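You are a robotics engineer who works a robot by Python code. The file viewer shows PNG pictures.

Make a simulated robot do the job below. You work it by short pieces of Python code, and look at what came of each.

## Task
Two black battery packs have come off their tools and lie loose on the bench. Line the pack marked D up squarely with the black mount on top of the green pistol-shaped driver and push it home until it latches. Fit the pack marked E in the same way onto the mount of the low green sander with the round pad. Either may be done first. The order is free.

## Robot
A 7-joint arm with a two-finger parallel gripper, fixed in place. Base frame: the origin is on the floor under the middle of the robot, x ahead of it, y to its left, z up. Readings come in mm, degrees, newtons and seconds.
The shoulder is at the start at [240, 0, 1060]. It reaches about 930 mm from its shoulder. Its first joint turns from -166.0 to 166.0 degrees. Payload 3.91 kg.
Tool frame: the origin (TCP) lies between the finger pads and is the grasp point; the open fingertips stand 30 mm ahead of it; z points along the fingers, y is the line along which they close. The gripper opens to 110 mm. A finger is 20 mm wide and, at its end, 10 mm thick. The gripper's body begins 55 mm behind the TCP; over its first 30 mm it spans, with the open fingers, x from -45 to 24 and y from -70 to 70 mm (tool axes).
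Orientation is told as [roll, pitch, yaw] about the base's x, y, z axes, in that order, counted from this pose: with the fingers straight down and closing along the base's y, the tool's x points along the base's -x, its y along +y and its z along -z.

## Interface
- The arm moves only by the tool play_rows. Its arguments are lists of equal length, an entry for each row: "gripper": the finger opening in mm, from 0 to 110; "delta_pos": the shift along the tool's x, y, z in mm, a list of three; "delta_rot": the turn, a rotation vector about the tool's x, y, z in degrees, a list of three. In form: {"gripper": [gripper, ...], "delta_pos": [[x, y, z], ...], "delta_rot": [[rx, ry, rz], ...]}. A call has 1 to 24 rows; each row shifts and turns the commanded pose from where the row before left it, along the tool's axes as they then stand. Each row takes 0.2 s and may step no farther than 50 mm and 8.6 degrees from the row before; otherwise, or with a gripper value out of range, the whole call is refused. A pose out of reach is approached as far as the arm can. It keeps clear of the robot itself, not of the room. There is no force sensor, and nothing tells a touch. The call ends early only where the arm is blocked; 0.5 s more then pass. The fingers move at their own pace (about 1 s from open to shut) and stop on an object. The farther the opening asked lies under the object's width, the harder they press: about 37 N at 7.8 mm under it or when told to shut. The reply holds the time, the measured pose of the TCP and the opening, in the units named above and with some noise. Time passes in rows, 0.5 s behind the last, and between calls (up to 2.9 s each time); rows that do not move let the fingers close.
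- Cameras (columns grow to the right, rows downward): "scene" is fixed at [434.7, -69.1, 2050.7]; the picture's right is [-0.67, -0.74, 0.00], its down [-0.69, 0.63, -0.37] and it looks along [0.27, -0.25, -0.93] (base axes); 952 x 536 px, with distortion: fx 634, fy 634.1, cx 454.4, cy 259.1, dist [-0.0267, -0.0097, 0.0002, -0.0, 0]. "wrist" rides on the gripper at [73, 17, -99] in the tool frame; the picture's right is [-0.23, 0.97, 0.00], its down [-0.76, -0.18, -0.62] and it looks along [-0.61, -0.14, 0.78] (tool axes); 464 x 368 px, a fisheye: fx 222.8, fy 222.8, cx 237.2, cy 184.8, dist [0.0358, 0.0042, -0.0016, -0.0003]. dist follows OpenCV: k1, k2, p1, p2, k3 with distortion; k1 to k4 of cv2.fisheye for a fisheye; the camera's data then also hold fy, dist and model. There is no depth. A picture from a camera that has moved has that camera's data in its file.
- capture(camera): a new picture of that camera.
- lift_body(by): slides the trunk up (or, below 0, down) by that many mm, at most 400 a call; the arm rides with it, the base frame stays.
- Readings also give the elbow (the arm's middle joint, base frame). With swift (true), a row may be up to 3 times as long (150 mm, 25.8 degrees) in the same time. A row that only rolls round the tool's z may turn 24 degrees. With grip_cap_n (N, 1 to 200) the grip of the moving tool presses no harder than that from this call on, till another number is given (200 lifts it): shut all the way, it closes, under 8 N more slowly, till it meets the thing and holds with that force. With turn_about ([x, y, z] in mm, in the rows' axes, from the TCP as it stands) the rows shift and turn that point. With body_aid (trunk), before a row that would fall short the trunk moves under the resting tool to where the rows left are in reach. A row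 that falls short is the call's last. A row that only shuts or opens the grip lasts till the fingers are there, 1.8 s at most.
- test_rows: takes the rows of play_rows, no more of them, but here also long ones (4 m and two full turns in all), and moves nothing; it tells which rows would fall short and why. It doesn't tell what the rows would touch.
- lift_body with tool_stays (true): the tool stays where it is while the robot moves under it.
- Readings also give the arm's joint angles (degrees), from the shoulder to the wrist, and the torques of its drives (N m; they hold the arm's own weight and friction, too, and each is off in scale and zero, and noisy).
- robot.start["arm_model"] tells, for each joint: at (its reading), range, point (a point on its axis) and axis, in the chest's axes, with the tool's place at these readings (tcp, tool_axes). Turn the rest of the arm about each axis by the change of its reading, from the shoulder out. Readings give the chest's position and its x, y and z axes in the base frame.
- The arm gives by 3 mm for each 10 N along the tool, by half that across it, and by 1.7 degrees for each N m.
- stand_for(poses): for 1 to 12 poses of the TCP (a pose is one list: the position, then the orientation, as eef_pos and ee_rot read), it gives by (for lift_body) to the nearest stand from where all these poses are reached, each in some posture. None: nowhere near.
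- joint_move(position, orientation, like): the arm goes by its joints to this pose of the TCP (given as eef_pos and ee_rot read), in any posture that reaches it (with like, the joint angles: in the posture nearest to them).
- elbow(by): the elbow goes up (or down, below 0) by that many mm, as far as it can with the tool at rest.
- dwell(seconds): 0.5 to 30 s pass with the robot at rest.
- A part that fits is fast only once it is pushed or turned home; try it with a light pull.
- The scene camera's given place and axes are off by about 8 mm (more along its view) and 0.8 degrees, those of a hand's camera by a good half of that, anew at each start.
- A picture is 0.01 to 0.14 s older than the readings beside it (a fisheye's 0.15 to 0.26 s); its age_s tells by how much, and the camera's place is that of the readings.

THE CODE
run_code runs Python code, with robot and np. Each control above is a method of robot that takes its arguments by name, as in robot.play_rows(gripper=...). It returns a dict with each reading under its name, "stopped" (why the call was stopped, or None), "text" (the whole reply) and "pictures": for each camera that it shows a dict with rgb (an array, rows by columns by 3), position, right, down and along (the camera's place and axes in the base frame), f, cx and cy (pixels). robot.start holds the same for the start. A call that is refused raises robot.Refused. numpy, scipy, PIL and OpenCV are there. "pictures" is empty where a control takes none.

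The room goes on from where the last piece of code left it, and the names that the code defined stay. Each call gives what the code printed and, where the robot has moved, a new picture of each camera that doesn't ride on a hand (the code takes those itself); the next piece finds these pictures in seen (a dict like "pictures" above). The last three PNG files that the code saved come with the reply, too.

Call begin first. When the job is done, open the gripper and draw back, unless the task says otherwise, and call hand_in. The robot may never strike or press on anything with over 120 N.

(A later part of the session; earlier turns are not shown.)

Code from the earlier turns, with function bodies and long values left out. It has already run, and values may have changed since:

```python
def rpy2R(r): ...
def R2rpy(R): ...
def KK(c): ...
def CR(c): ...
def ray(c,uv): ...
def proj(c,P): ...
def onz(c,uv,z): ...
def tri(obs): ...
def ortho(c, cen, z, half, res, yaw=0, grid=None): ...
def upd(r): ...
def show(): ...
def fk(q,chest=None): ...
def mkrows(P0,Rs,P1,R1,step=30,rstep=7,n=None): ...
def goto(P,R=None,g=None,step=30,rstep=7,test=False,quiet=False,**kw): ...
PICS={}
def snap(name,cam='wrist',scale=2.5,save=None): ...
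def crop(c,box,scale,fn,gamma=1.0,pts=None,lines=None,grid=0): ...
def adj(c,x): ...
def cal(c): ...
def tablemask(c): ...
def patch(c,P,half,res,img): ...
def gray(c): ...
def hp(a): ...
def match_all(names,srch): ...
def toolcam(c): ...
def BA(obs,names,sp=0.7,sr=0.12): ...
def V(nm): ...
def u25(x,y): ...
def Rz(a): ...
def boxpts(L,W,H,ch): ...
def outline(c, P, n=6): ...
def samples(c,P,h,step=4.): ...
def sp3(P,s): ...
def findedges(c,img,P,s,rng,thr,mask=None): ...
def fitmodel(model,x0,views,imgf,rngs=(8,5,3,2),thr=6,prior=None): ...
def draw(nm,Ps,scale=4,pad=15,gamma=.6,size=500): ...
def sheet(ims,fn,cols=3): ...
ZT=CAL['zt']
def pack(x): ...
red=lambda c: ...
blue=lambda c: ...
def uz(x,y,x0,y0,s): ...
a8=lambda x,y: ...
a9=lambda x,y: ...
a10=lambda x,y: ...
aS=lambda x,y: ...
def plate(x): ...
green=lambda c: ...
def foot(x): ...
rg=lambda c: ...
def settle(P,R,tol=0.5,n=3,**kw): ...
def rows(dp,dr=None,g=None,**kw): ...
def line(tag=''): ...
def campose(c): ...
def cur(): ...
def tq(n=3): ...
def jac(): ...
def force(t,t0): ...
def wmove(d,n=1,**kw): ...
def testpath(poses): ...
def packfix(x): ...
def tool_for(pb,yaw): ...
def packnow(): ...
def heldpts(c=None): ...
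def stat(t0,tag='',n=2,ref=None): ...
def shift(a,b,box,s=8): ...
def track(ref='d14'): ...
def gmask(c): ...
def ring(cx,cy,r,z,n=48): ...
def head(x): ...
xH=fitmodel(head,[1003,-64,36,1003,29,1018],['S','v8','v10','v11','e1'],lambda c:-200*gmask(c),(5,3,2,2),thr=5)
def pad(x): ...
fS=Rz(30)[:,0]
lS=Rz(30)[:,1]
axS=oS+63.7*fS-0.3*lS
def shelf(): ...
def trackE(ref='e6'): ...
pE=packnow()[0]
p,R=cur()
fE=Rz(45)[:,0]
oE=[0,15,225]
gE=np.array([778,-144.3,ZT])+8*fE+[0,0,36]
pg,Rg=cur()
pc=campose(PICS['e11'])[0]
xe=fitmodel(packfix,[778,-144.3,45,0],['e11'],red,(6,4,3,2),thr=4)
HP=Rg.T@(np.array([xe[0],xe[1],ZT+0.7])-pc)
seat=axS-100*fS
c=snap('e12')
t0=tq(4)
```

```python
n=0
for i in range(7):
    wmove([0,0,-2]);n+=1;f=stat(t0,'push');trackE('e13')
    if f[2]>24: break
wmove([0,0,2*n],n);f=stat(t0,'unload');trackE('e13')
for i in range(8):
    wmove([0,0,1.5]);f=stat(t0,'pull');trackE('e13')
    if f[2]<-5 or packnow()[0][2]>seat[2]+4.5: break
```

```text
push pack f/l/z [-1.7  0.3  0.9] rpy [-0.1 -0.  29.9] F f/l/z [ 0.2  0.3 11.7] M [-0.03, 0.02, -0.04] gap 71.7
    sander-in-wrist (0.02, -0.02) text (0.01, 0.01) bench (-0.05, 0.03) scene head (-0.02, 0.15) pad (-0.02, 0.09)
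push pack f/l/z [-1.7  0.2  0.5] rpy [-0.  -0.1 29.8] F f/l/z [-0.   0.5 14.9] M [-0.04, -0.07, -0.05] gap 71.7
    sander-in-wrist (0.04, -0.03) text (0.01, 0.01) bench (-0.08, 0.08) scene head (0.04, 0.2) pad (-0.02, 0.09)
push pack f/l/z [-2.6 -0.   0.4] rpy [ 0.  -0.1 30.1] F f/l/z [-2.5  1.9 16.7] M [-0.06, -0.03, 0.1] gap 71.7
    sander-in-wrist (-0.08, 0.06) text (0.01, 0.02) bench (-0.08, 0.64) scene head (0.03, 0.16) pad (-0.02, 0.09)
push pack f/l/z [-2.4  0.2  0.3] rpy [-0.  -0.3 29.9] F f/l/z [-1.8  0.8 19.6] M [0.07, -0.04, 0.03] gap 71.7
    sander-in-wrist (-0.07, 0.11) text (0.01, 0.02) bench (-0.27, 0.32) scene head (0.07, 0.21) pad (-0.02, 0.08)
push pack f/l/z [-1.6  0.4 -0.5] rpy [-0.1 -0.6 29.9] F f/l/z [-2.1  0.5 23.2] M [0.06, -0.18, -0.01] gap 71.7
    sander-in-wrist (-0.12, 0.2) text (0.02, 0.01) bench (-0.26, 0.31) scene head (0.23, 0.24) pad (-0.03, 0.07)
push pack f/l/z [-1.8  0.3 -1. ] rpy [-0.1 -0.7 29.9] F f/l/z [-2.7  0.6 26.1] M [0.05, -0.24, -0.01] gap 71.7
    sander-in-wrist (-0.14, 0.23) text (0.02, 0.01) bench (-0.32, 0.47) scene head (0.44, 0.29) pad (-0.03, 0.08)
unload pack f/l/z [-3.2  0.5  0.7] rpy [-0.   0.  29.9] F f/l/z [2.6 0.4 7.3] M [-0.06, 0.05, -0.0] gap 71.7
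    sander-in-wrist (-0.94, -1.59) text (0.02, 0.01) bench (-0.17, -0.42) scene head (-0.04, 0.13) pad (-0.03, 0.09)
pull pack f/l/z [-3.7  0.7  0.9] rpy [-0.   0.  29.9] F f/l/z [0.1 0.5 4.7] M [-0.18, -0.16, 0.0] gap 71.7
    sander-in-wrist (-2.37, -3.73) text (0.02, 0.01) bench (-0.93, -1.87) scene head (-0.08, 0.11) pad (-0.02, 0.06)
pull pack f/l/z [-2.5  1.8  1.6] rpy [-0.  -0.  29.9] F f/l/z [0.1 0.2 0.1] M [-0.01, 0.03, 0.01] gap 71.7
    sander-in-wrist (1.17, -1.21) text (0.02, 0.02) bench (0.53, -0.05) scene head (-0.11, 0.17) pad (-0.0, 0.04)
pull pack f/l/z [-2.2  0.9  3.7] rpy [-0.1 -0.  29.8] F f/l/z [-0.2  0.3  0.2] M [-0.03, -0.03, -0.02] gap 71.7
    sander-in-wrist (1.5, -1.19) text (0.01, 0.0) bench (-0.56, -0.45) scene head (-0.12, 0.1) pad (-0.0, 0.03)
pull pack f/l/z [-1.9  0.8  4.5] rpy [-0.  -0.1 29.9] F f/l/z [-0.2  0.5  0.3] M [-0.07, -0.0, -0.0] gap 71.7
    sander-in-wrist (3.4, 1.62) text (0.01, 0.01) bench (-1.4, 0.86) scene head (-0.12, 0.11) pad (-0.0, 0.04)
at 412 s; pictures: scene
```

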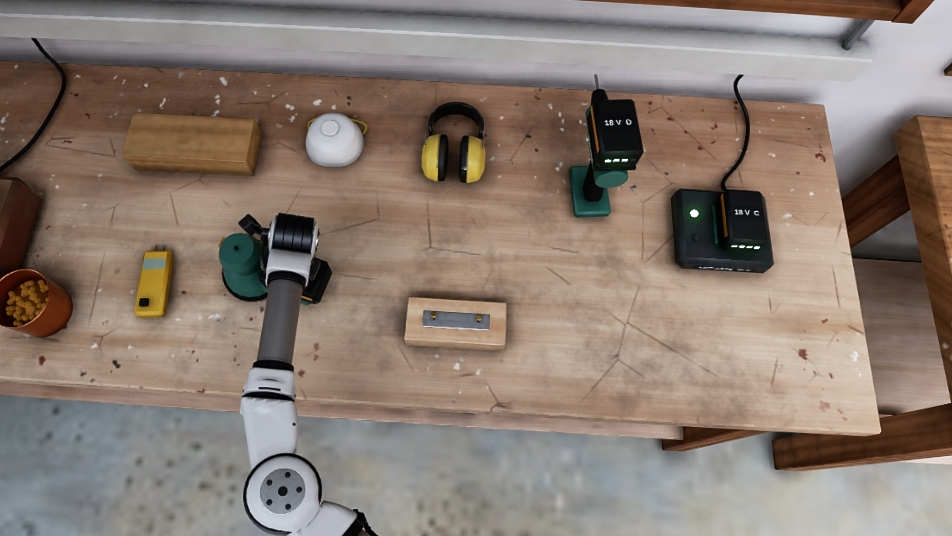

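```python
wmove([0,0,-3.6],3);f=stat(t0,'down');snap('e13')
for i in range(5):
    wmove(1.5*fS);f=stat(t0,'fwd');trackE('e13');snap('e13')
    if f[:3]@fS<-3: break
for i in range(15):
    wmove(-2.2*fS);f=stat(t0,'back');trackE('e13');snap('e13')
    if f[:3]@fS>4 or abs(f[2])>6: break
```

```text
down pack f/l/z [-2.5  1.2  1.3] rpy [-0.   0.  29.9] F f/l/z [-0.3  0.3  1.1] M [-0.08, -0.02, -0.01] gap 71.7
fwd pack f/l/z [-0.8  0.1  1.6] rpy [-0.1 -0.  29.9] F f/l/z [-0.4  0.3  1.9] M [-0.14, -0.14, 0.04] gap 71.7
    sander-in-wrist (0.13, 4.35) text (0.0, 0.0) bench (-0.53, 1.58) scene head (-0.14, 0.13) pad (-0.01, 0.04)
fwd pack f/l/z [-0.2  0.1  1. ] rpy [-0.1 -0.  29.9] F f/l/z [-1.6 -0.   2. ] M [-0.04, -0.02, -0.0] gap 71.7
    sander-in-wrist (1.13, 2.02) text (-0.0, -0.0) bench (0.26, 0.8) scene head (-0.16, 0.12) pad (-0.0, 0.02)
fwd pack f/l/z [ 0.9 -0.   1.2] rpy [-0.   0.1 29.8] F f/l/z [-4.6  0.4  2.8] M [-0.09, 0.02, -0.02] gap 71.7
    sander-in-wrist (1.49, 1.89) text (0.0, -0.0) bench (-0.03, 0.7) scene head (-0.16, 0.14) pad (-0.01, 0.04)
back pack f/l/z [0.3 0.6 1.8] rpy [-0.1 -0.  29.9] F f/l/z [0.1 0.7 1.4] M [-0.11, -0.01, 0.0] gap 71.7
    sander-in-wrist (-1.01, -2.68) text (-0.0, 0.01) bench (0.48, -1.03) scene head (-0.14, 0.1) pad (-0.0, 0.04)
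back pack f/l/z [-2.3  1.2  1.1] rpy [-0.   0.  29.9] F f/l/z [0.1 0.3 2.2] M [-0.15, -0.06, 0.02] gap 71.7
    sander-in-wrist (-1.57, -5.37) text (-0.0, -0.0) bench (-0.02, -2.18) scene head (-0.08, 0.12) pad (-0.01, 0.04)
back pack f/l/z [-4.2  1.   1. ] rpy [-0.   0.  29.9] F f/l/z [-0.3  0.2  2.4] M [-0.03, 0.02, 0.01] gap 71.7
    sander-in-wrist (-2.32, -5.68) text (0.0, 0.0) bench (-0.3, -2.34) scene head (-0.08, 0.12) pad (-0.01, 0.04)
back pack f/l/z [-6.2 -0.1  0.6] rpy [-0.1  0.1 29.8] F f/l/z [-0.   0.3  2.1] M [-0.08, -0.1, 0.06] gap 71.7
    sander-in-wrist (-2.87, -3.84) text (-0.0, -0.0) bench (-1.14, -1.81) scene head (-0.01, 0.05) pad (-0.01, 0.04)
back pack f/l/z [-7.9  0.7  0.8] rpy [-0.1  0.  29.8] F f/l/z [0.2 0.1 2.4] M [0.04, 0.15, 0.01] gap 71.7
    sander-in-wrist (-0.99, -6.84) text (0.0, 0.01) bench (0.74, -2.56) scene head (-0.08, 0.04) pad (-0.02, 0.03)
back pack f/l/z [-11.2   1.6   1.5] rpy [-0.   0.  29.9] F f/l/z [-0.6  0.5  2.6] M [-0.12, -0.0, -0.03] gap 71.7
    sander-in-wrist (-2.87, -7.19) text (0.01, 0.0) bench (-0.88, -3.61) scene head (0.02, -0.02) pad (-0.02, 0.04)
back pack f/l/z [-12.7   1.3   1.2] rpy [-0.   0.  29.9] F f/l/z [0.3 0.1 2.6] M [-0.01, -0.01, 0.01] gap 71.7
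    sander-in-wrist (-2.1, -2.88) text (0.0, -0.0) bench (-1.12, -1.8) scene head (0.02, -0.07) pad (-0.01, 0.04)
back pack f/l/z [-14.9   1.    1.3] rpy [ 0.  -0.  29.8] F f/l/z [-0.2  0.4  0.7] M [-0.07, -0.05, -0.02] gap 71.7
    sander-in-wrist (-1.04, -3.9) text (-0.0, -0.0) bench (-0.2, -1.91) scene head (0.03, -0.08) pad (-0.01, 0.04)
back pack f/l/z [-17.8   0.7   1.5] rpy [-0.1  0.  29.8] F f/l/z [-0.2  0.5  1.8] M [-0.11, -0.06, -0.0] gap 71.7
    sander-in-wrist (-1.84, -5.41) text (0.0, 0.01) bench (-0.78, -3.62) scene head (0.05, -0.06) pad (-0.02, 0.04)
back pack f/l/z [-20.2   0.7   1. ] rpy [-0.1  0.1 29.8] F f/l/z [0.3 0.6 2.9] M [-0.08, 0.02, -0.01] gap 71.7
    sander-in-wrist (-1.99, -4.95) text (0.0, -0.01) bench (-0.64, -3.35) scene head (0.06, -0.07) pad (-0.02, 0.04)
back pack f/l/z [-21.9   0.5   1.3] rpy [-0.1  0.  29.8] F f/l/z [0.4 0.6 2.9] M [-0.08, -0.03, -0.03] gap 71.7
    sander-in-wrist (-1.69, -3.34) text (0.0, 0.01) bench (-0.96, -2.26) scene head (0.03, -0.07) pad (-0.01, 0.05)
back pack f/l/z [-23.7   1.3   1.2] rpy [-0.1 -0.1 29.9] F f/l/z [0.3 0.9 2.9] M [-0.12, -0.07, -0.02] gap 71.7
    sander-in-wrist (-1.22, -4.6) text (0.0, 0.0) bench (0.03, -2.78) scene head (0.02, -0.08) pad (-0.02, 0.03)
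back pack f/l/z [-25.9  -0.4   1.2] rpy [-0.1  0.  29.9] F f/l/z [-0.4  0.3  2.7] M [-0.05, -0.04, 0.0] gap 71.7
    sander-in-wrist (-2.22, -2.52) text (-0.0, 0.01) bench (-1.15, -1.91) scene head (0.03, -0.07) pad (-0.0, 0.04)
back pack f/l/z [-29.1   0.4   1.2] rpy [-0.1 -0.  29.9] F f/l/z [-0.2  0.6  2.9] M [-0.1, -0.03, -0.03] gap 71.7
    sander-in-wrist (-0.74, -6.19) text (0.0, 0.0) bench (0.28, -4.12) scene head (0.02, -0.08) pad (-0.01, 0.04)
back pack f/l/z [-30.3  -0.3   1. ] rpy [-0.1 -0.1 29.9] F f/l/z [0.  1.  2.9] M [-0.18, -0.12, -0.06] gap 71.7
    sander-in-wrist (-0.9, -1.36) text (-0.01, -0.01) bench (-1.19, -1.52) scene head (0.02, -0.07) pad (-0.01, 0.04)
at 442 s; pictures: scene
```

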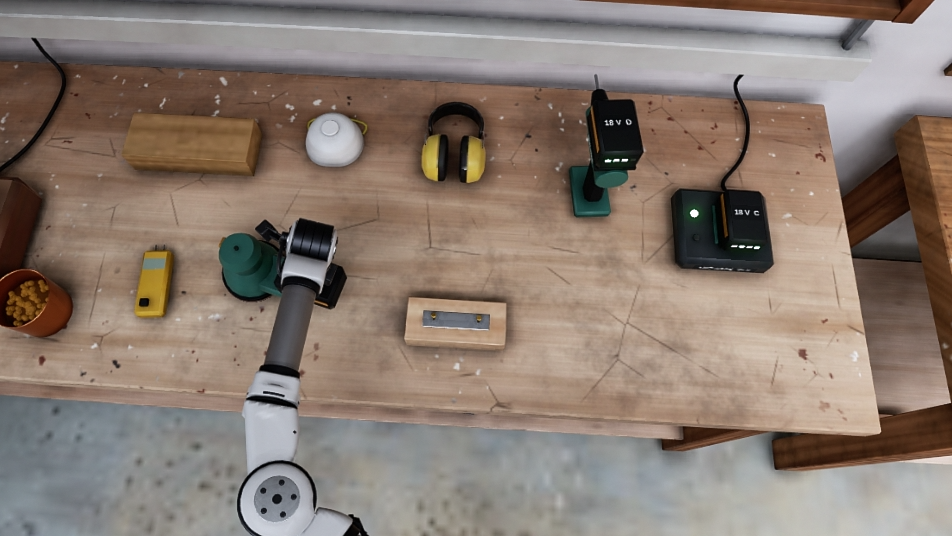

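```python
def peck(fpos,yaw=30,lat=0,zc=1.0,up=14,depth=7,tag=''):
    global t0
    P=axS+fpos*fS+lat*lS
    p=packnow()[0];wmove([0,0,axS[2]+up-p[2]],3)
    goto(*tool_for(P+[0,0,up],yaw),step=4,quiet=True);t0=tq(2)
    z=packnow()[0][2]-axS[2]
    wmove([0,0,zc+2-z],5);stat(t0,f'{fpos} near',1,axS)
    wmove([0,0,-2-depth],5);stat(t0,f'{fpos} push',1,axS)
    wmove([0,0,depth+4],4);f=stat(t0,f'{fpos} pull',2,axS)
    return f[2]<-2.5
wmove([0,0,4],2);f=stat(t0,'lift')
if f[2]>-2.5:
    for fp in (-126,-122,-118,-114,-110,-106):
        if peck(fp): print('CAUGHT');break
trackE('e13')
```

```text
lift pack f/l/z [-31.1   0.6   3.9] rpy [-0.1 -0.1 29.9] F f/l/z [0.  0.4 0.8] M [-0.08, 0.01, -0.03] gap 71.7
-126 near pack f/l/z [-125.7    0.3    1.5] rpy [-0.1 -0.1 29.9] F f/l/z [ 0.5 -0.7 -0.4] M [0.12, 0.11, 0.0] gap 71.7
-126 push pack f/l/z [-125.5   -0.8   -0.5] rpy [-0.  -0.6 29.9] F f/l/z [-0.3  0.1 14.3] M [0.15, -0.23, 0.08] gap 71.7
-126 pull pack f/l/z [-125.5    0.6    4.4] rpy [-0.  -0.1 29.9] F f/l/z [ 0.1 -0.2  0.2] M [0.04, 0.05, -0.01] gap 71.7
-122 near pack f/l/z [-121.5   -0.7    2.3] rpy [-0.  -0.1 30.4] F f/l/z [ 0.1 -0.3 -0.1] M [0.03, -0.02, 0.03] gap 71.7
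-122 push pack f/l/z [-122.    -2.1   -0.4] rpy [-0.1 -0.5 30.5] F f/l/z [-0.8  0.8 14.1] M [0.05, -0.25, 0.03] gap 71.7
-122 pull pack f/l/z [-122.3   -1.5    5.1] rpy [-0.  -0.  30.4] F f/l/z [ 0.  -0.2  0.3] M [0.05, 0.01, 0.01] gap 71.7
-118 near pack f/l/z [-117.9   -0.2    3.3] rpy [ 0.   0.  29.9] F f/l/z [ 0.4 -0.3 -0.7] M [0.04, 0.05, 0.01] gap 71.7
-118 push pack f/l/z [-117.6   -0.7    0.1] rpy [-0.1 -0.4 29.9] F f/l/z [-0.3 -0.4 12.5] M [0.1, -0.1, 0.04] gap 71.7
-118 pull pack f/l/z [-117.4    0.2    4.5] rpy [ 0.1 -0.  29.9] F f/l/z [ 0.2 -0.5  0.3] M [0.09, 0.07, 0.01] gap 71.7
-114 near pack f/l/z [-112.9    0.3    3.5] rpy [ 0. -0. 30.] F f/l/z [ 1.  -0.6 -0.7] M [0.06, 0.13, 0.06] gap 71.7
-114 push pack f/l/z [-114.     0.1    0.8] rpy [-0.1 -0.3 30. ] F f/l/z [ 0.7  0.4 12.2] M [0.04, -0.0, 0.05] gap 71.7
-114 pull pack f/l/z [-114.3    0.     5.8] rpy [ 0.  -0.1 29.8] F f/l/z [ 0.5 -0.5 -0.2] M [0.07, 0.04, 0.06] gap 71.7
-110 near pack f/l/z [-110.5    0.3    2.4] rpy [ 0.  -0.1 29.9] F f/l/z [-0.2 -0.2 -0.3] M [0.02, -0.05, -0.02] gap 71.7
-110 push pack f/l/z [-110.8    0.5   -0. ] rpy [ 0.  -0.4 30. ] F f/l/z [ 1.3  0.6 13.1] M [0.03, 0.02, -0.04] gap 71.7
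-110 pull pack f/l/z [-110.8   -0.7    4.5] rpy [ 0.  -0.  29.8] F f/l/z [ 0.1 -0.3  0.3] M [0.1, 0.03, -0.01] gap 71.7
-106 near pack f/l/z [-105.6    0.4    2.3] rpy [ 0.  -0.1 29.9] F f/l/z [ 0.5 -0.6 -0.7] M [0.1, 0.05, 0.04] gap 71.7
-106 push pack f/l/z [-105.8    0.2   -0.1] rpy [-0.  -0.4 30. ] F f/l/z [ 1.   0.2 13.9] M [0.13, -0.14, 0.11] gap 71.7
-106 pull pack f/l/z [-105.5    0.9    3.3] rpy [ 0.1 -0.  29.9] F f/l/z [ 0.1  0.1 -0. ] M [-0.02, 0.02, 0.0] gap 71.7
    sander-in-wrist (-3, 14, 'edge') text (0.01, 0.01) bench (-8, 14, 'edge') scene head (-0.01, 0.03) pad (0.01, 0.02)
at 493 s; pictures: scene
```

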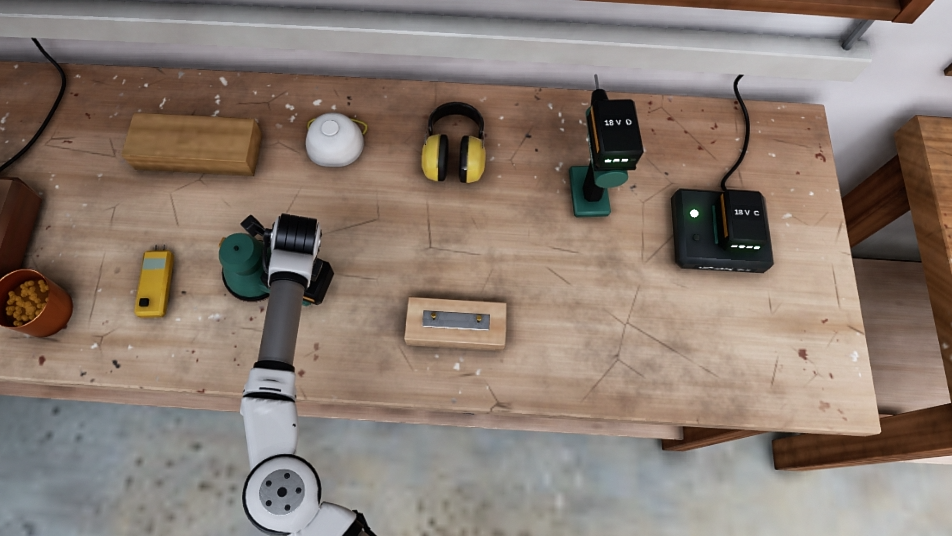

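```python
wmove([0,0,12],3)
goto(*tool_for(axS-98*fS+[0,0,16],30),step=3,quiet=True);t0=tq(3);stat(t0,'free',1,axS)
for i in range(6):
    wmove(1.2*fS);f=stat(t0,'fwd',2,axS)
    if f[:3]@fS<-1.5 or (packnow()[0]-axS)@fS>-91.5: break
snap('e14',save='a.png')
for i in range(12):
    wmove([0,0,-1.5]);f=stat(t0,'down',2,axS)
    if np.linalg.norm(f[:3])>6: break
trackE('e13')
```

```text
free pack f/l/z [-97.9  -0.   16.2] rpy [ 0.1 -0.1 30.3] F f/l/z [-0.2  0.  -0.4] M [-0.01, -0.07, -0.0] gap 71.7
fwd pack f/l/z [-96.4  -0.6  16.1] rpy [ 0.1 -0.1 30.3] F f/l/z [ 0.   0.  -0.4] M [0.02, 0.0, -0.0] gap 71.7
fwd pack f/l/z [-95.4   0.5  16. ] rpy [ 0.1 -0.1 30.4] F f/l/z [ 0.2 -0.  -0.6] M [-0.01, 0.02, -0.01] gap 71.7
fwd pack f/l/z [-93.5   0.2  16.1] rpy [ 0.1 -0.1 30.3] F f/l/z [ 0.5 -0.3 -0.2] M [0.04, 0.08, 0.03] gap 71.7
fwd pack f/l/z [-93.5   0.2  16.1] rpy [ 0.1 -0.1 30.3] F f/l/z [ 0.1 -0.1 -0.4] M [0.03, 0.01, -0.01] gap 71.7
fwd pack f/l/z [-92.5   0.4  17. ] rpy [-0.  -0.3 30.4] F f/l/z [-4.5  0.   0.9] M [0.0, -0.04, 0.01] gap 71.7
down pack f/l/z [-93.    0.9  15.4] rpy [-0.  -0.2 30.4] F f/l/z [-3.8 -0.7  1.2] M [0.08, 0.02, 0.02] gap 71.7
down pack f/l/z [-92.7  -0.8  14. ] rpy [-0.  -0.3 30.4] F f/l/z [-6.2  0.3  2.2] M [-0.03, -0.06, 0.03] gap 71.7
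    sander-in-wrist (-14, 14, 'edge') text (0.01, -0.01) bench (-14, -1, 'edge') scene head (-0.14, 0.29) pad (-0.03, 0.03)
at 507 s; pictures: scene, a.png
```

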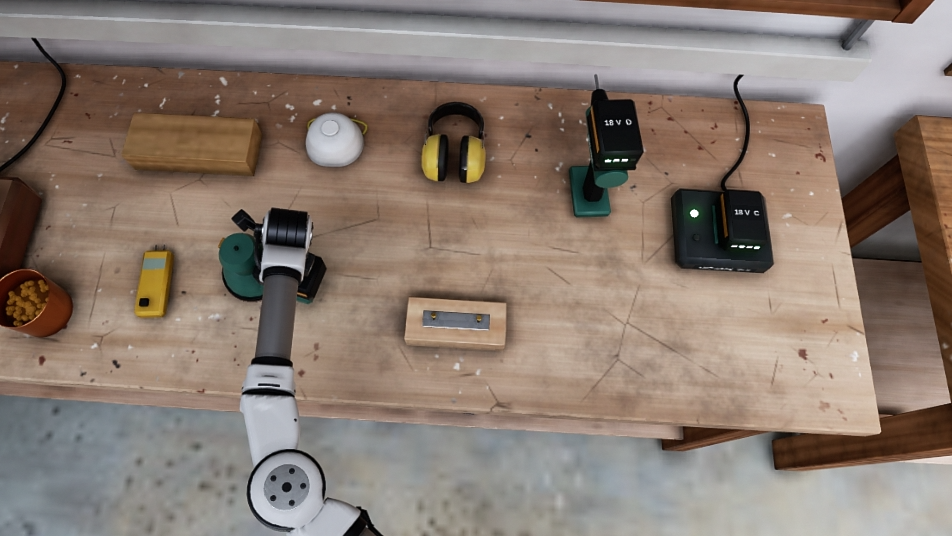

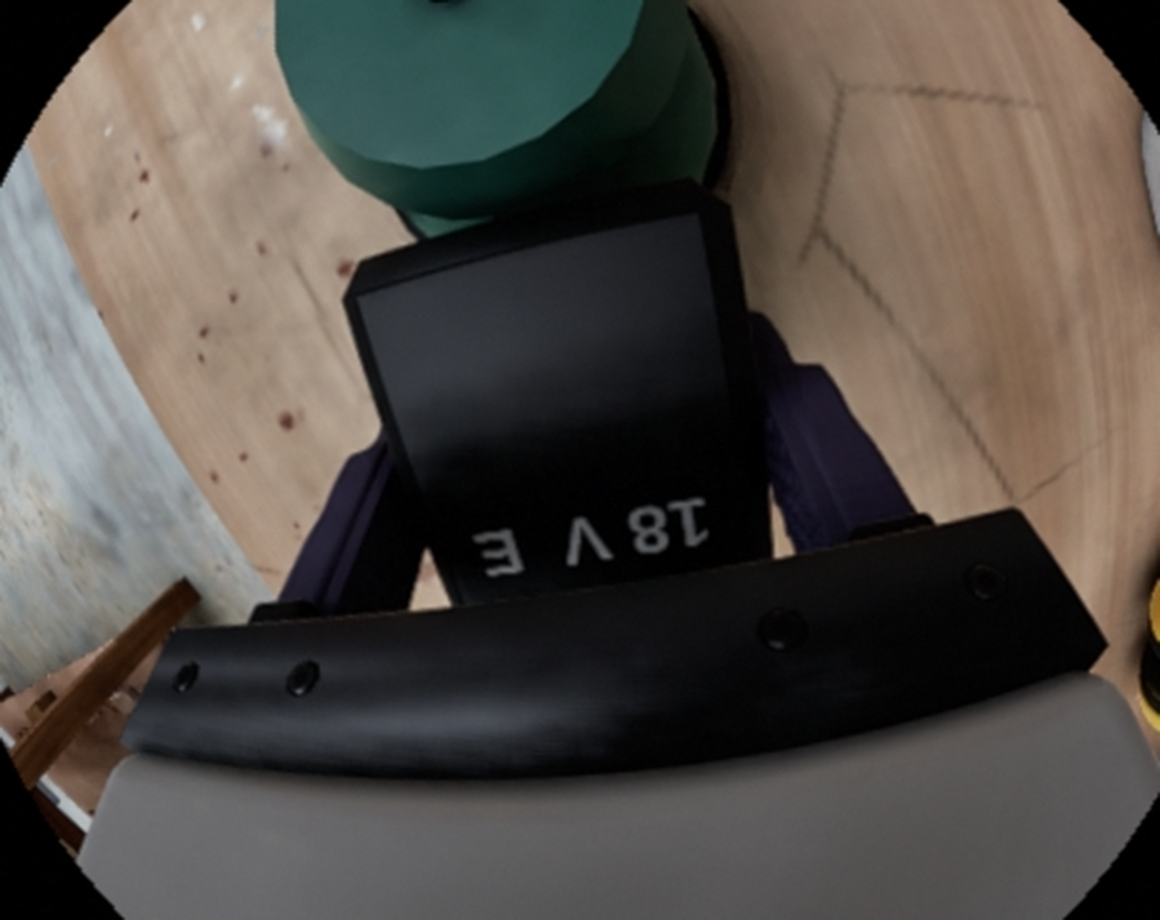

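```python
wmove(-2.4*fS,2);f=stat(t0,'back',2,axS)
for i in range(12):
    wmove([0,0,-1.5]);f=stat(t0,'down',2,axS)
    if np.linalg.norm(f[:3])>7: break
wmove(np.array([0,0,6])-1.0*fS,3);f=stat(t0,'pull',2,axS)
trackE('e13')
```

```text
back pack f/l/z [-94.1   1.   13.3] rpy [ 0.  -0.1 30.4] F f/l/z [ 0.4  0.2 -0. ] M [-0.06, 0.03, -0.02] gap 71.7
down pack f/l/z [-94.4   1.3  11.4] rpy [ 0.  -0.1 30.3] F f/l/z [ 0.1 -0.  -0.1] M [0.03, 0.03, 0.03] gap 71.7
down pack f/l/z [-94.5   0.3  10.3] rpy [ 0.1 -0.1 30.3] F f/l/z [ 0.3 -0.2 -0.4] M [0.06, 0.04, 0.0] gap 71.7
down pack f/l/z [-94.3   0.4   9. ] rpy [ 0.1 -0.1 30.3] F f/l/z [ 0.2 -0.  -0.7] M [0.02, 0.03, -0.0] gap 71.7
down pack f/l/z [-94.1   0.4   7.7] rpy [ 0.  -0.1 30.3] F f/l/z [ 0.1 -0.2 -0.6] M [0.02, 0.01, -0.01] gap 71.7
down pack f/l/z [-94.3   0.8   6.7] rpy [ 0.  -0.1 30.3] F f/l/z [-1.2 -0.7  1.2] M [0.02, 0.02, -0.03] gap 71.7
down pack f/l/z [-94.1   0.1   6. ] rpy [ 0.1 -0.2 30.4] F f/l/z [-1.4  0.2  3.3] M [0.01, -0.04, 0.01] gap 71.7
down pack f/l/z [-94.6  -0.2   5.2] rpy [ 0.  -0.4 30.4] F f/l/z [-2.9 -0.   5.7] M [0.06, -0.13, 0.01] gap 71.7
down pack f/l/z [-94.9  -0.1   4.5] rpy [ 0.  -0.4 30.4] F f/l/z [-3.7  0.   6.9] M [0.04, -0.15, 0.02] gap 71.7
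pull pack f/l/z [-95.8   0.5   8. ] rpy [ 0.1 -0.1 30.3] F f/l/z [ 0.2 -0.1 -0.2] M [0.01, 0.04, 0.01] gap 71.7
    sander-in-wrist (-14, 14, 'edge') text (0.02, -0.0) bench (-14, -14, 'edge') scene head (-0.29, 0.24) pad (-0.02, 0.03)
at 523 s; pictures: scene
```

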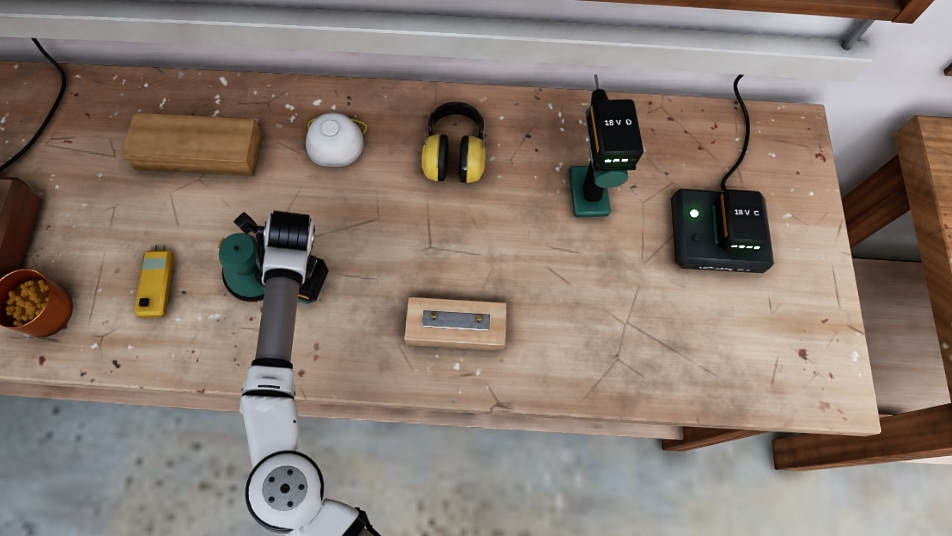

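```python
wmove(-8*fS+[0,0,4],3)
goto(*tool_for(axS-112*fS+[0,0,90],30),step=12)
for yw in (-15,-60): goto(*tool_for(axS-112*fS+[0,0,90],yw),rstep=6)
goto(*tool_for(axS-108*fS+[0,0,50],-60),step=8)
upd(robot.dwell(seconds=0.5));print(packnow())
c=snap('e15');snap('s15','scene')
sheet([draw('e15',[heldpts(c),head(xH),shelf()],size=800,pad=40),draw('s15',[heldpts(c),head(xH),shelf()],size=800,pad=40)],'a.png',2)
```

```text
at [ 915.1 -116.6 1068.8] [-0.2, 15.3, -149.9] err [ 1.2 -0.5  0.3] 0.2 q [-18.3, 104.8, 96.6, 62.0, 88.5, 87.0, -73.5] elb [581.4, 77.3, 1246.7] gap 71.7
at [ 913.4 -120.2 1068.5] [0.1, 14.9, 165.5] err [-1.   0.7  0. ] 0.34 q [-24.1, 102.0, 90.9, 66.6, 85.7, 80.8, -28.7] elb [579.5, 110.6, 1234.9] gap 71.7
at [ 911.6 -125.6 1068.4] [0.0, 15.1, 120.0] err [ 0.2 -0.9 -0.1] 0.33 q [-23.5, 98.0, 85.4, 60.3, 79.5, 83.9, 22.4] elb [582.4, 109.7, 1213.2] gap 71.7
at [ 914.7 -122.6 1028.3] [-0.1, 15.0, 120.2] err [-0.1  0.1 -0.2] 0.2 q [-24.0, 95.0, 87.2, 61.2, 81.2, 80.9, 22.6] elb [581.9, 114.6, 1195.0] gap 71.7
(array([ 911.7, -117. ,  994. ]), array([ -0. ,   0.1, -60.2]))
at 532 s; pictures: scene, a.png
```

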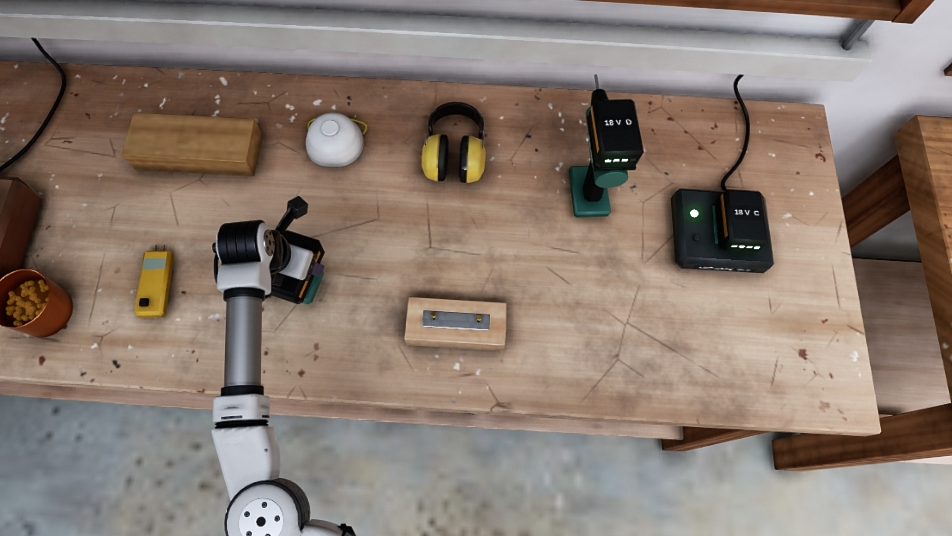

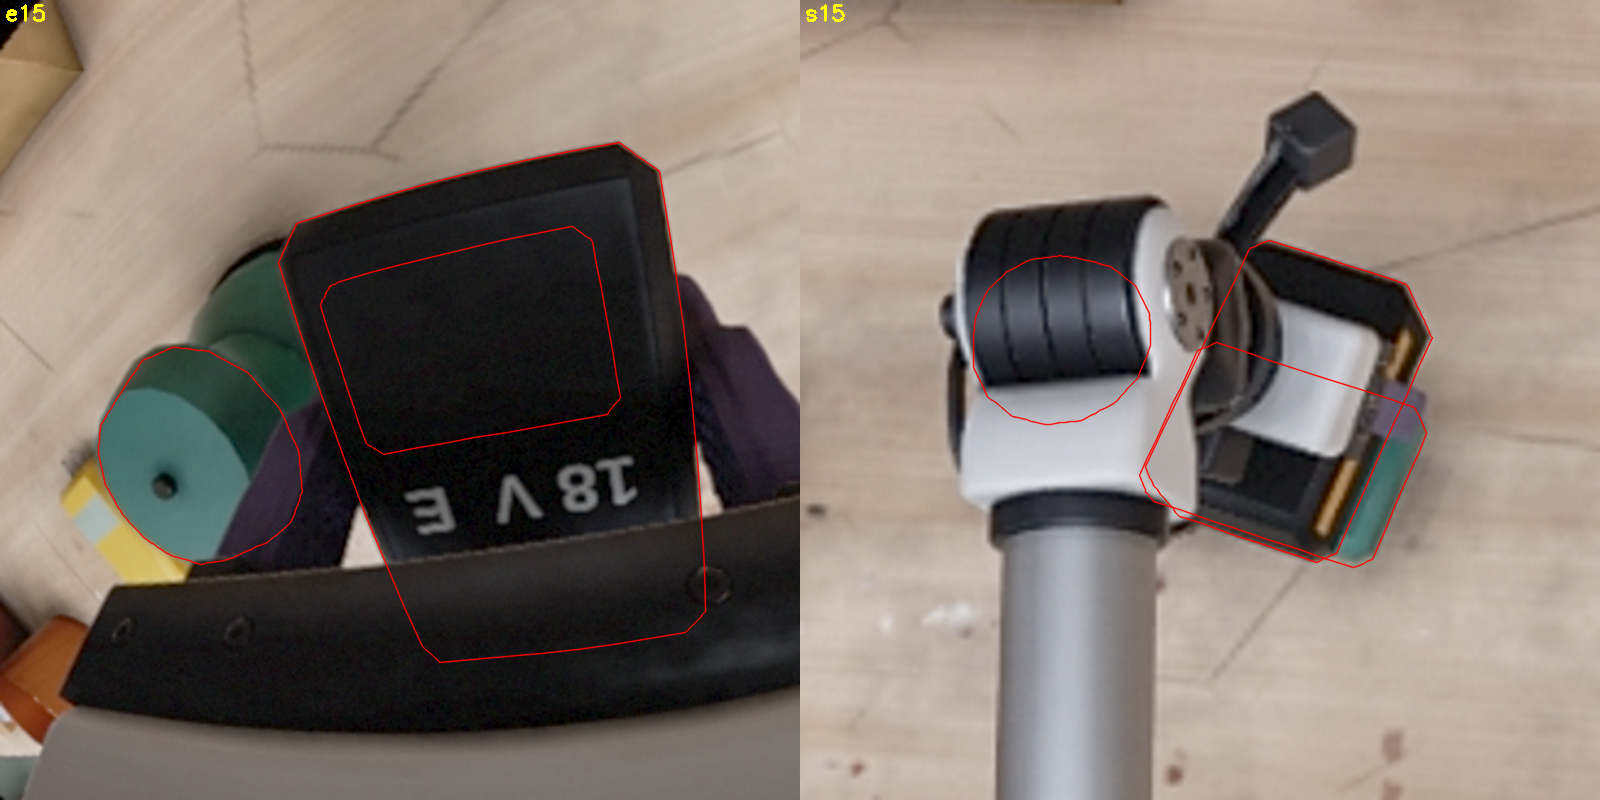

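```python
t0=tq(2);ok=True
for z,fp in ((38,-104),(28,-102),(20,-100),(14,-100)):
    goto(*tool_for(axS+fp*fS+[0,0,z],-60),step=4,quiet=True);f=stat(t0,str(z),2,axS)
    if np.linalg.norm(f[:3])>3: ok=False;break
if ok:
    print(peck(-100,-60))
snap('e16',save='a.png');
```

```text
38 pack f/l/z [-103.6   -0.2   38. ] rpy [  0.1  -0.5 -59.7] F f/l/z [-0.  -0.1 -0.3] M [0.01, 0.0, -0.01] gap 71.7
28 pack f/l/z [-102.2    0.6   28. ] rpy [ -0.1  -0.  -59.8] F f/l/z [ 0.3 -0.6 -0.9] M [0.05, 0.02, -0.0] gap 71.7
20 pack f/l/z [-100.1    0.2   19.8] rpy [  0.3   0.2 -60.2] F f/l/z [-0.  -0.2 -0.7] M [-0.01, 0.0, -0.03] gap 71.7
14 pack f/l/z [-100.1    0.3   13.5] rpy [ -0.2  -0.1 -60.3] F f/l/z [ 0.3 -0.2 -0.8] M [-0.0, 0.04, -0.02] gap 71.7
-100 near pack f/l/z [-100.8    0.2    2.8] rpy [ -0.2  -0.  -59.8] F f/l/z [ 0.3 -0.1 -0.2] M [-0.03, 0.04, 0.01] gap 71.7
-100 push pack f/l/z [-100.     0.2    0.8] rpy [  0.1   0.1 -59.9] F f/l/z [-0.  -0.1 12.4] M [0.02, -0.05, -0.04] gap 71.7
-100 pull pack f/l/z [-100.4    0.7    4.7] rpy [ -0.1  -0.  -59.7] F f/l/z [ 0.2 -0.1  0.1] M [0.03, 0.04, -0.01] gap 71.7
False
at 549 s; pictures: scene, a.png
```

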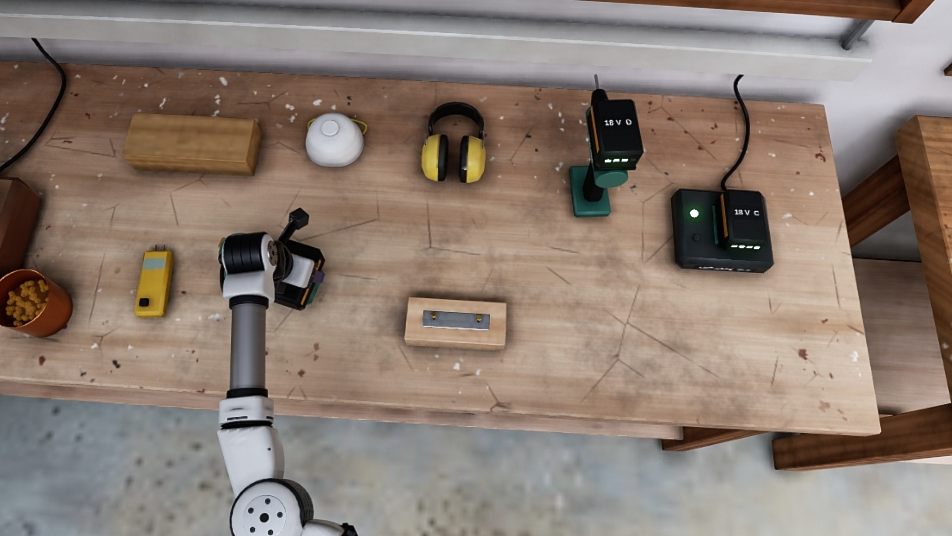

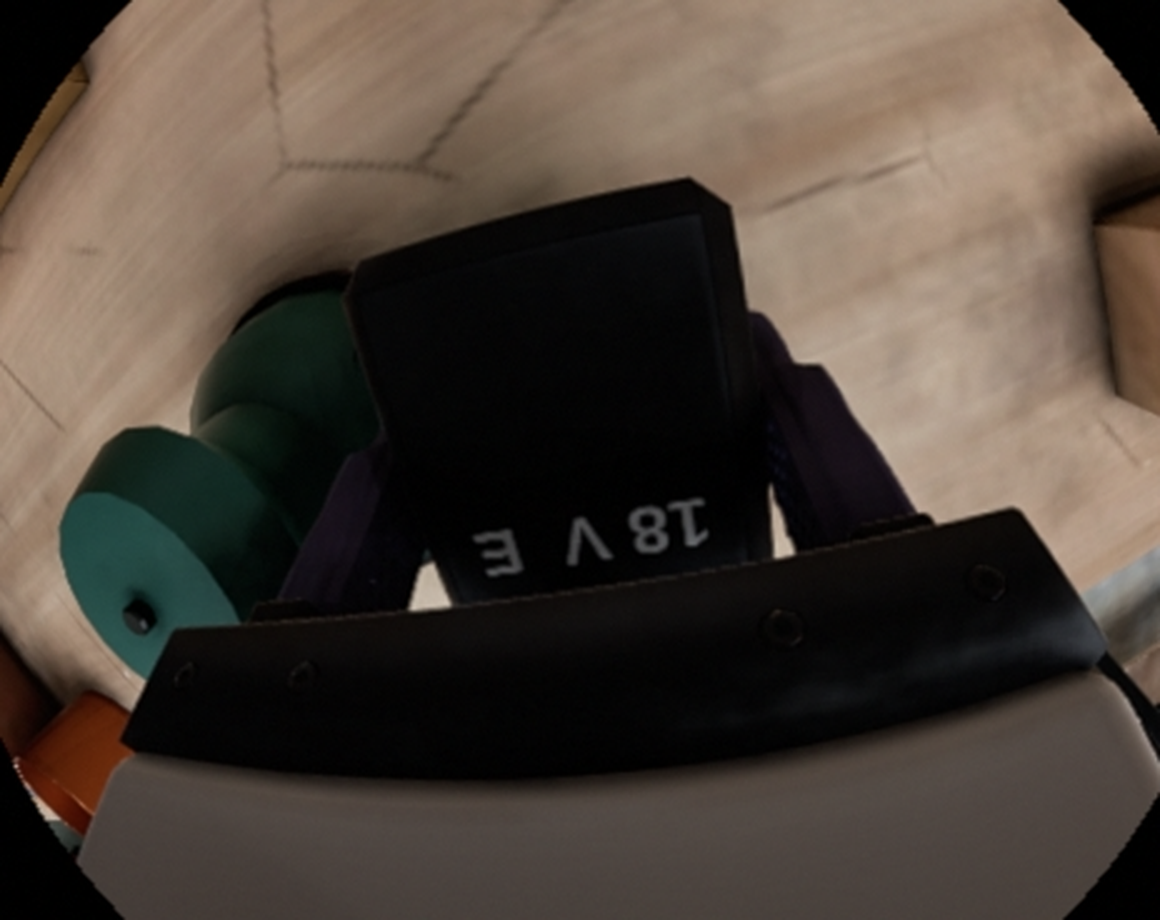

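```python
def slide(d,n,lim=2.5):
    for i in range(n):
        wmove(d);f=stat(t0,'slide',2,axS)
        if f[:3]@(d/np.linalg.norm(d))<-lim or abs(f[2])>7: return True
    return False
wmove([0,0,-4.3],3);stat(t0,'down',2,axS)
print(slide(1.5*fS,10,2.0))
snap('e17',save='a.png');trackE('e17')
```

```text
down pack f/l/z [-101.1   -0.4    0.6] rpy [ -0.1   0.1 -59.8] F f/l/z [-0.2 -0.4  2. ] M [0.07, -0.16, 0.07] gap 71.7
slide pack f/l/z [-98.8   0.5   1.4] rpy [ -0.1   0.1 -59.8] F f/l/z [-0.3 -0.   4.1] M [-0.11, 0.02, -0.02] gap 71.7
slide pack f/l/z [-97.3  -0.3   1.2] rpy [ -0.1   0.1 -59.8] F f/l/z [-1.   0.2  4.1] M [-0.1, 0.03, -0.06] gap 71.7
slide pack f/l/z [-95.3   0.2   1.2] rpy [ -0.    0.  -59.7] F f/l/z [ 0.4 -0.2  1.5] M [0.04, 0.09, -0.02] gap 71.7
slide pack f/l/z [-93.2   0.1   1.3] rpy [ -0.    0.1 -59.7] F f/l/z [-0.3  0.3  1.7] M [-0.14, -0.06, 0.03] gap 71.7
slide pack f/l/z [-92.5   0.7   1.1] rpy [ -0.    0.  -59.7] F f/l/z [0.1 0.2 1.4] M [-0.04, 0.15, -0.11] gap 71.7
slide pack f/l/z [-91.5   1.2   1.6] rpy [ -0.    0.1 -59.7] F f/l/z [-0.2 -0.1  1.5] M [0.06, 0.07, 0.0] gap 71.7
slide pack f/l/z [-89.7   0.1   1.1] rpy [ -0.    0.1 -59.7] F f/l/z [ 0.6 -0.1  1.3] M [-0.04, 0.1, -0.05] gap 71.7
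slide pack f/l/z [-89.7  -0.1   0.8] rpy [ -0.    0.1 -59.8] F f/l/z [-2.1 -0.1  1.2] M [-0.02, 0.11, -0.04] gap 71.7
True
    sander-in-wrist (0.02, 0.02) text (0.0, -0.0) bench (0.02, 0.01) scene head (-1.25, -1.62) pad (-8, 8, 'edge')
at 563 s; pictures: scene, a.png
```

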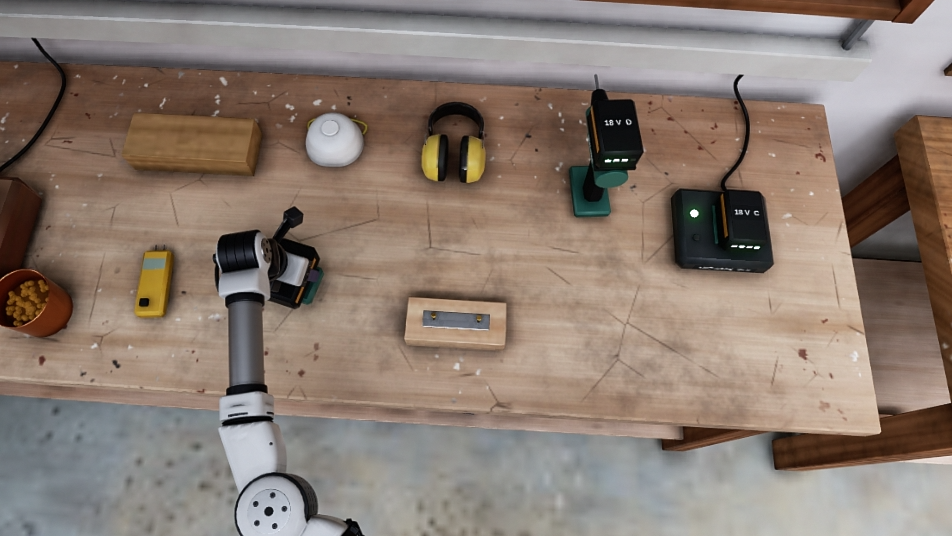

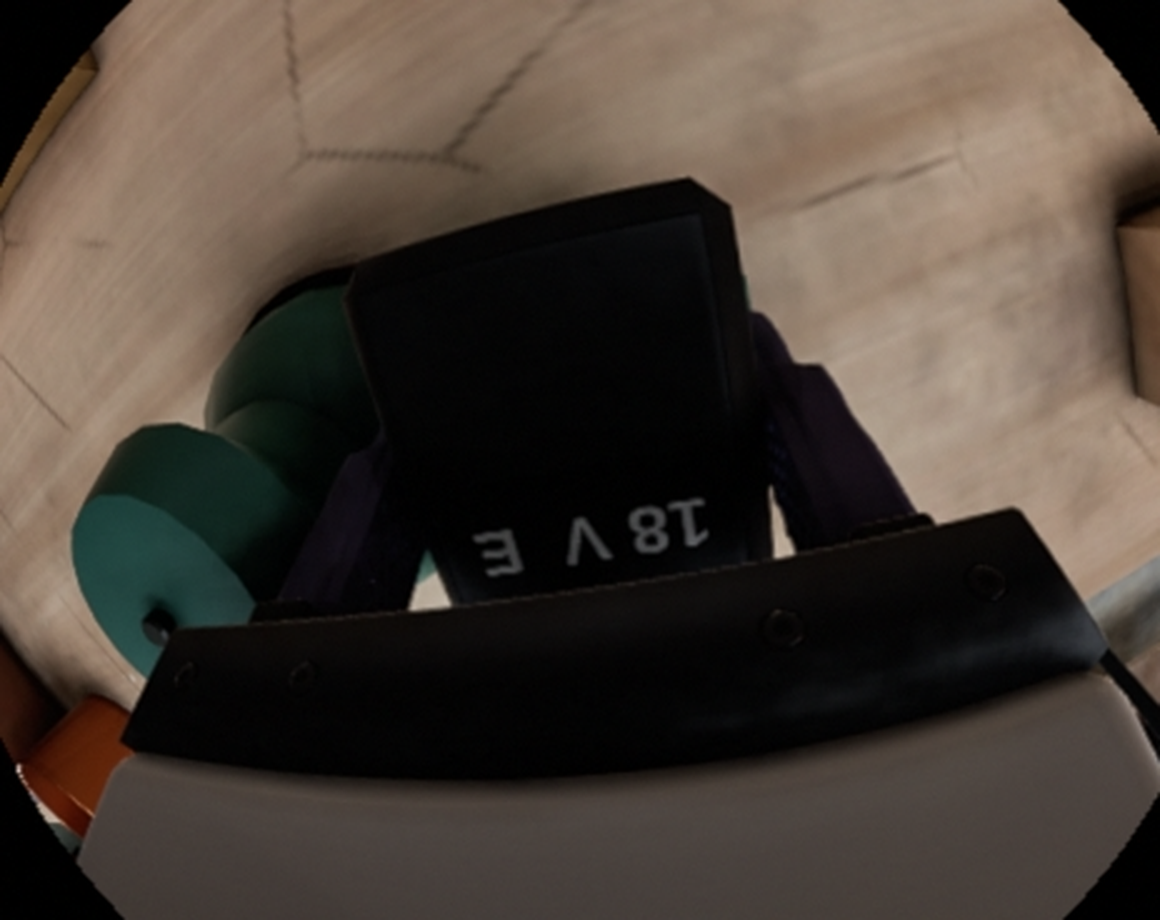

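```python
print(slide(-2.5*fS,13,3.0))
wmove([0,0,4],2);stat(t0,'pull',2,axS)
```

```text
slide pack f/l/z [-90.3   1.3   0.8] rpy [ -0.    0.1 -59.7] F f/l/z [ 0.9 -0.6  1.4] M [0.09, 0.19, -0.05] gap 71.7
slide pack f/l/z [-93.7   0.6   1.2] rpy [ -0.1   0.  -59.7] F f/l/z [0.4 0.  1.5] M [-0.04, 0.04, -0.03] gap 71.7
slide pack f/l/z [-96.3   0.9   1. ] rpy [ -0.    0.1 -59.8] F f/l/z [-0.2  0.4  1.6] M [-0.15, -0.09, 0.01] gap 71.7
slide pack f/l/z [-97.9   0.8   1.3] rpy [ -0.    0.1 -59.7] F f/l/z [ 0.3 -0.3  2. ] M [0.06, -0.01, 0.01] gap 71.7
slide pack f/l/z [-101.3    0.6    1.3] rpy [ -0.    0.  -59.8] F f/l/z [ 0.6 -0.   2. ] M [0.04, 0.22, -0.11] gap 71.7
slide pack f/l/z [-103.3   -0.1    1.3] rpy [ -0.    0.1 -59.8] F f/l/z [0.4 0.1 1.9] M [0.01, 0.07, -0.02] gap 71.7
slide pack f/l/z [-106.     0.6    0.9] rpy [ -0.1   0.1 -59.7] F f/l/z [-0.3  0.1  1.9] M [0.01, -0.19, 0.06] gap 71.7
slide pack f/l/z [-108.4    0.7    1.4] rpy [ -0.    0.1 -59.8] F f/l/z [ 0.7 -0.1  2.3] M [0.03, 0.24, -0.11] gap 71.7
slide pack f/l/z [-110.7    0.5    1.4] rpy [ -0.    0.1 -59.7] F f/l/z [0.2 0.4 2.3] M [-0.06, -0.05, 0.02] gap 71.7
slide pack f/l/z [-113.9    0.2    1.1] rpy [ -0.1   0.  -59.8] F f/l/z [-0.5  0.5  2.2] M [-0.03, -0.08, 0.03] gap 71.7
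slide pack f/l/z [-115.9    0.8    0.6] rpy [ -0.    0.1 -59.8] F f/l/z [ 0.9 -0.2  2.7] M [0.25, 0.23, -0.07] gap 71.7
slide pack f/l/z [-117.9    1.     1.6] rpy [ -0.    0.1 -59.7] F f/l/z [-0.   0.5  2.4] M [-0.02, -0.04, 0.0] gap 71.7
slide pack f/l/z [-121.5    1.3    0.8] rpy [ -0.    0.1 -59.7] F f/l/z [-0.6  0.6  2.7] M [0.04, -0.01, -0.0] gap 71.7
False
pull pack f/l/z [-121.5    0.4    5. ] rpy [ -0.1  -0.  -59.8] F f/l/z [-0.1  0.2  0.8] M [0.03, -0.02, 0.01] gap 71.7
at 585 s; pictures: scene
```

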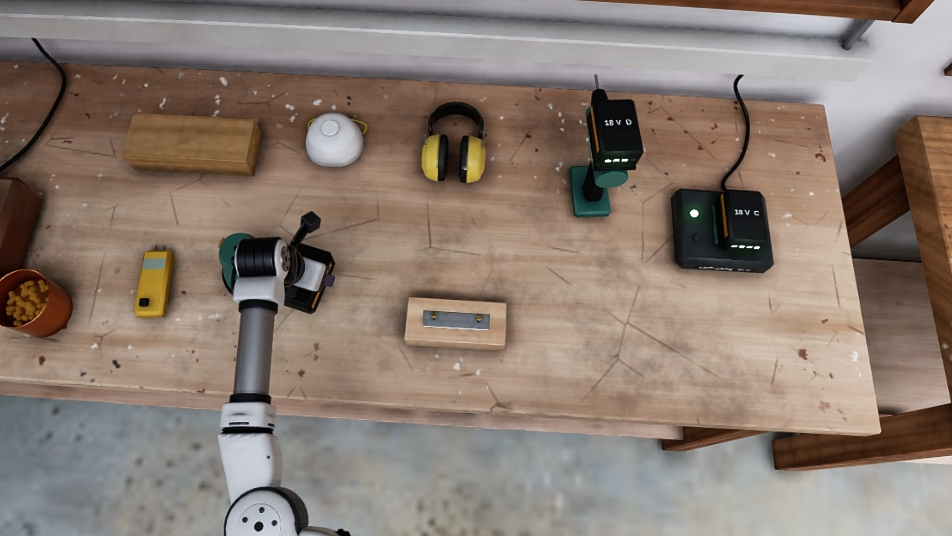

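```python
goto(*tool_for(axS-125*fS+[0,0,90],-60),step=12)
def tp(P,yw):
    p,R=tool_for(P,yw);return (p,R2rpy(R))
path=[tp(axS-150*fS+[0,0,90],y) for y in (-15,30,75,120)]+[tp(axS-120*fS+[0,0,50],120),tp(axS-110*fS+[0,0,10],120),tp(axS-100*fS+[0,0,0],120),tp(axS-90*fS+[0,0,0],120)]
print(testpath(path))
```

```text
at [ 901.2 -132.1 1069.6] [0.0, 15.2, 120.6] err [ 1.1 -1.   1.1] 0.28 q [-24.6, 98.5, 85.0, 63.8, 79.5, 83.9, 19.3] elb [578.7, 116.5, 1210.2] gap 71.7
would fall short: row 8 (row 8: the arm is stretched; short by 5.0 mm and 0.0 degrees; no clear posture reaches the last pose from here; it does with the tool turned by [15.0, -25.0, -8.0] degrees about the base axes; with body_aid the robot looks for a place from which the rows are in reach)
at 587 s; pictures: scene
```

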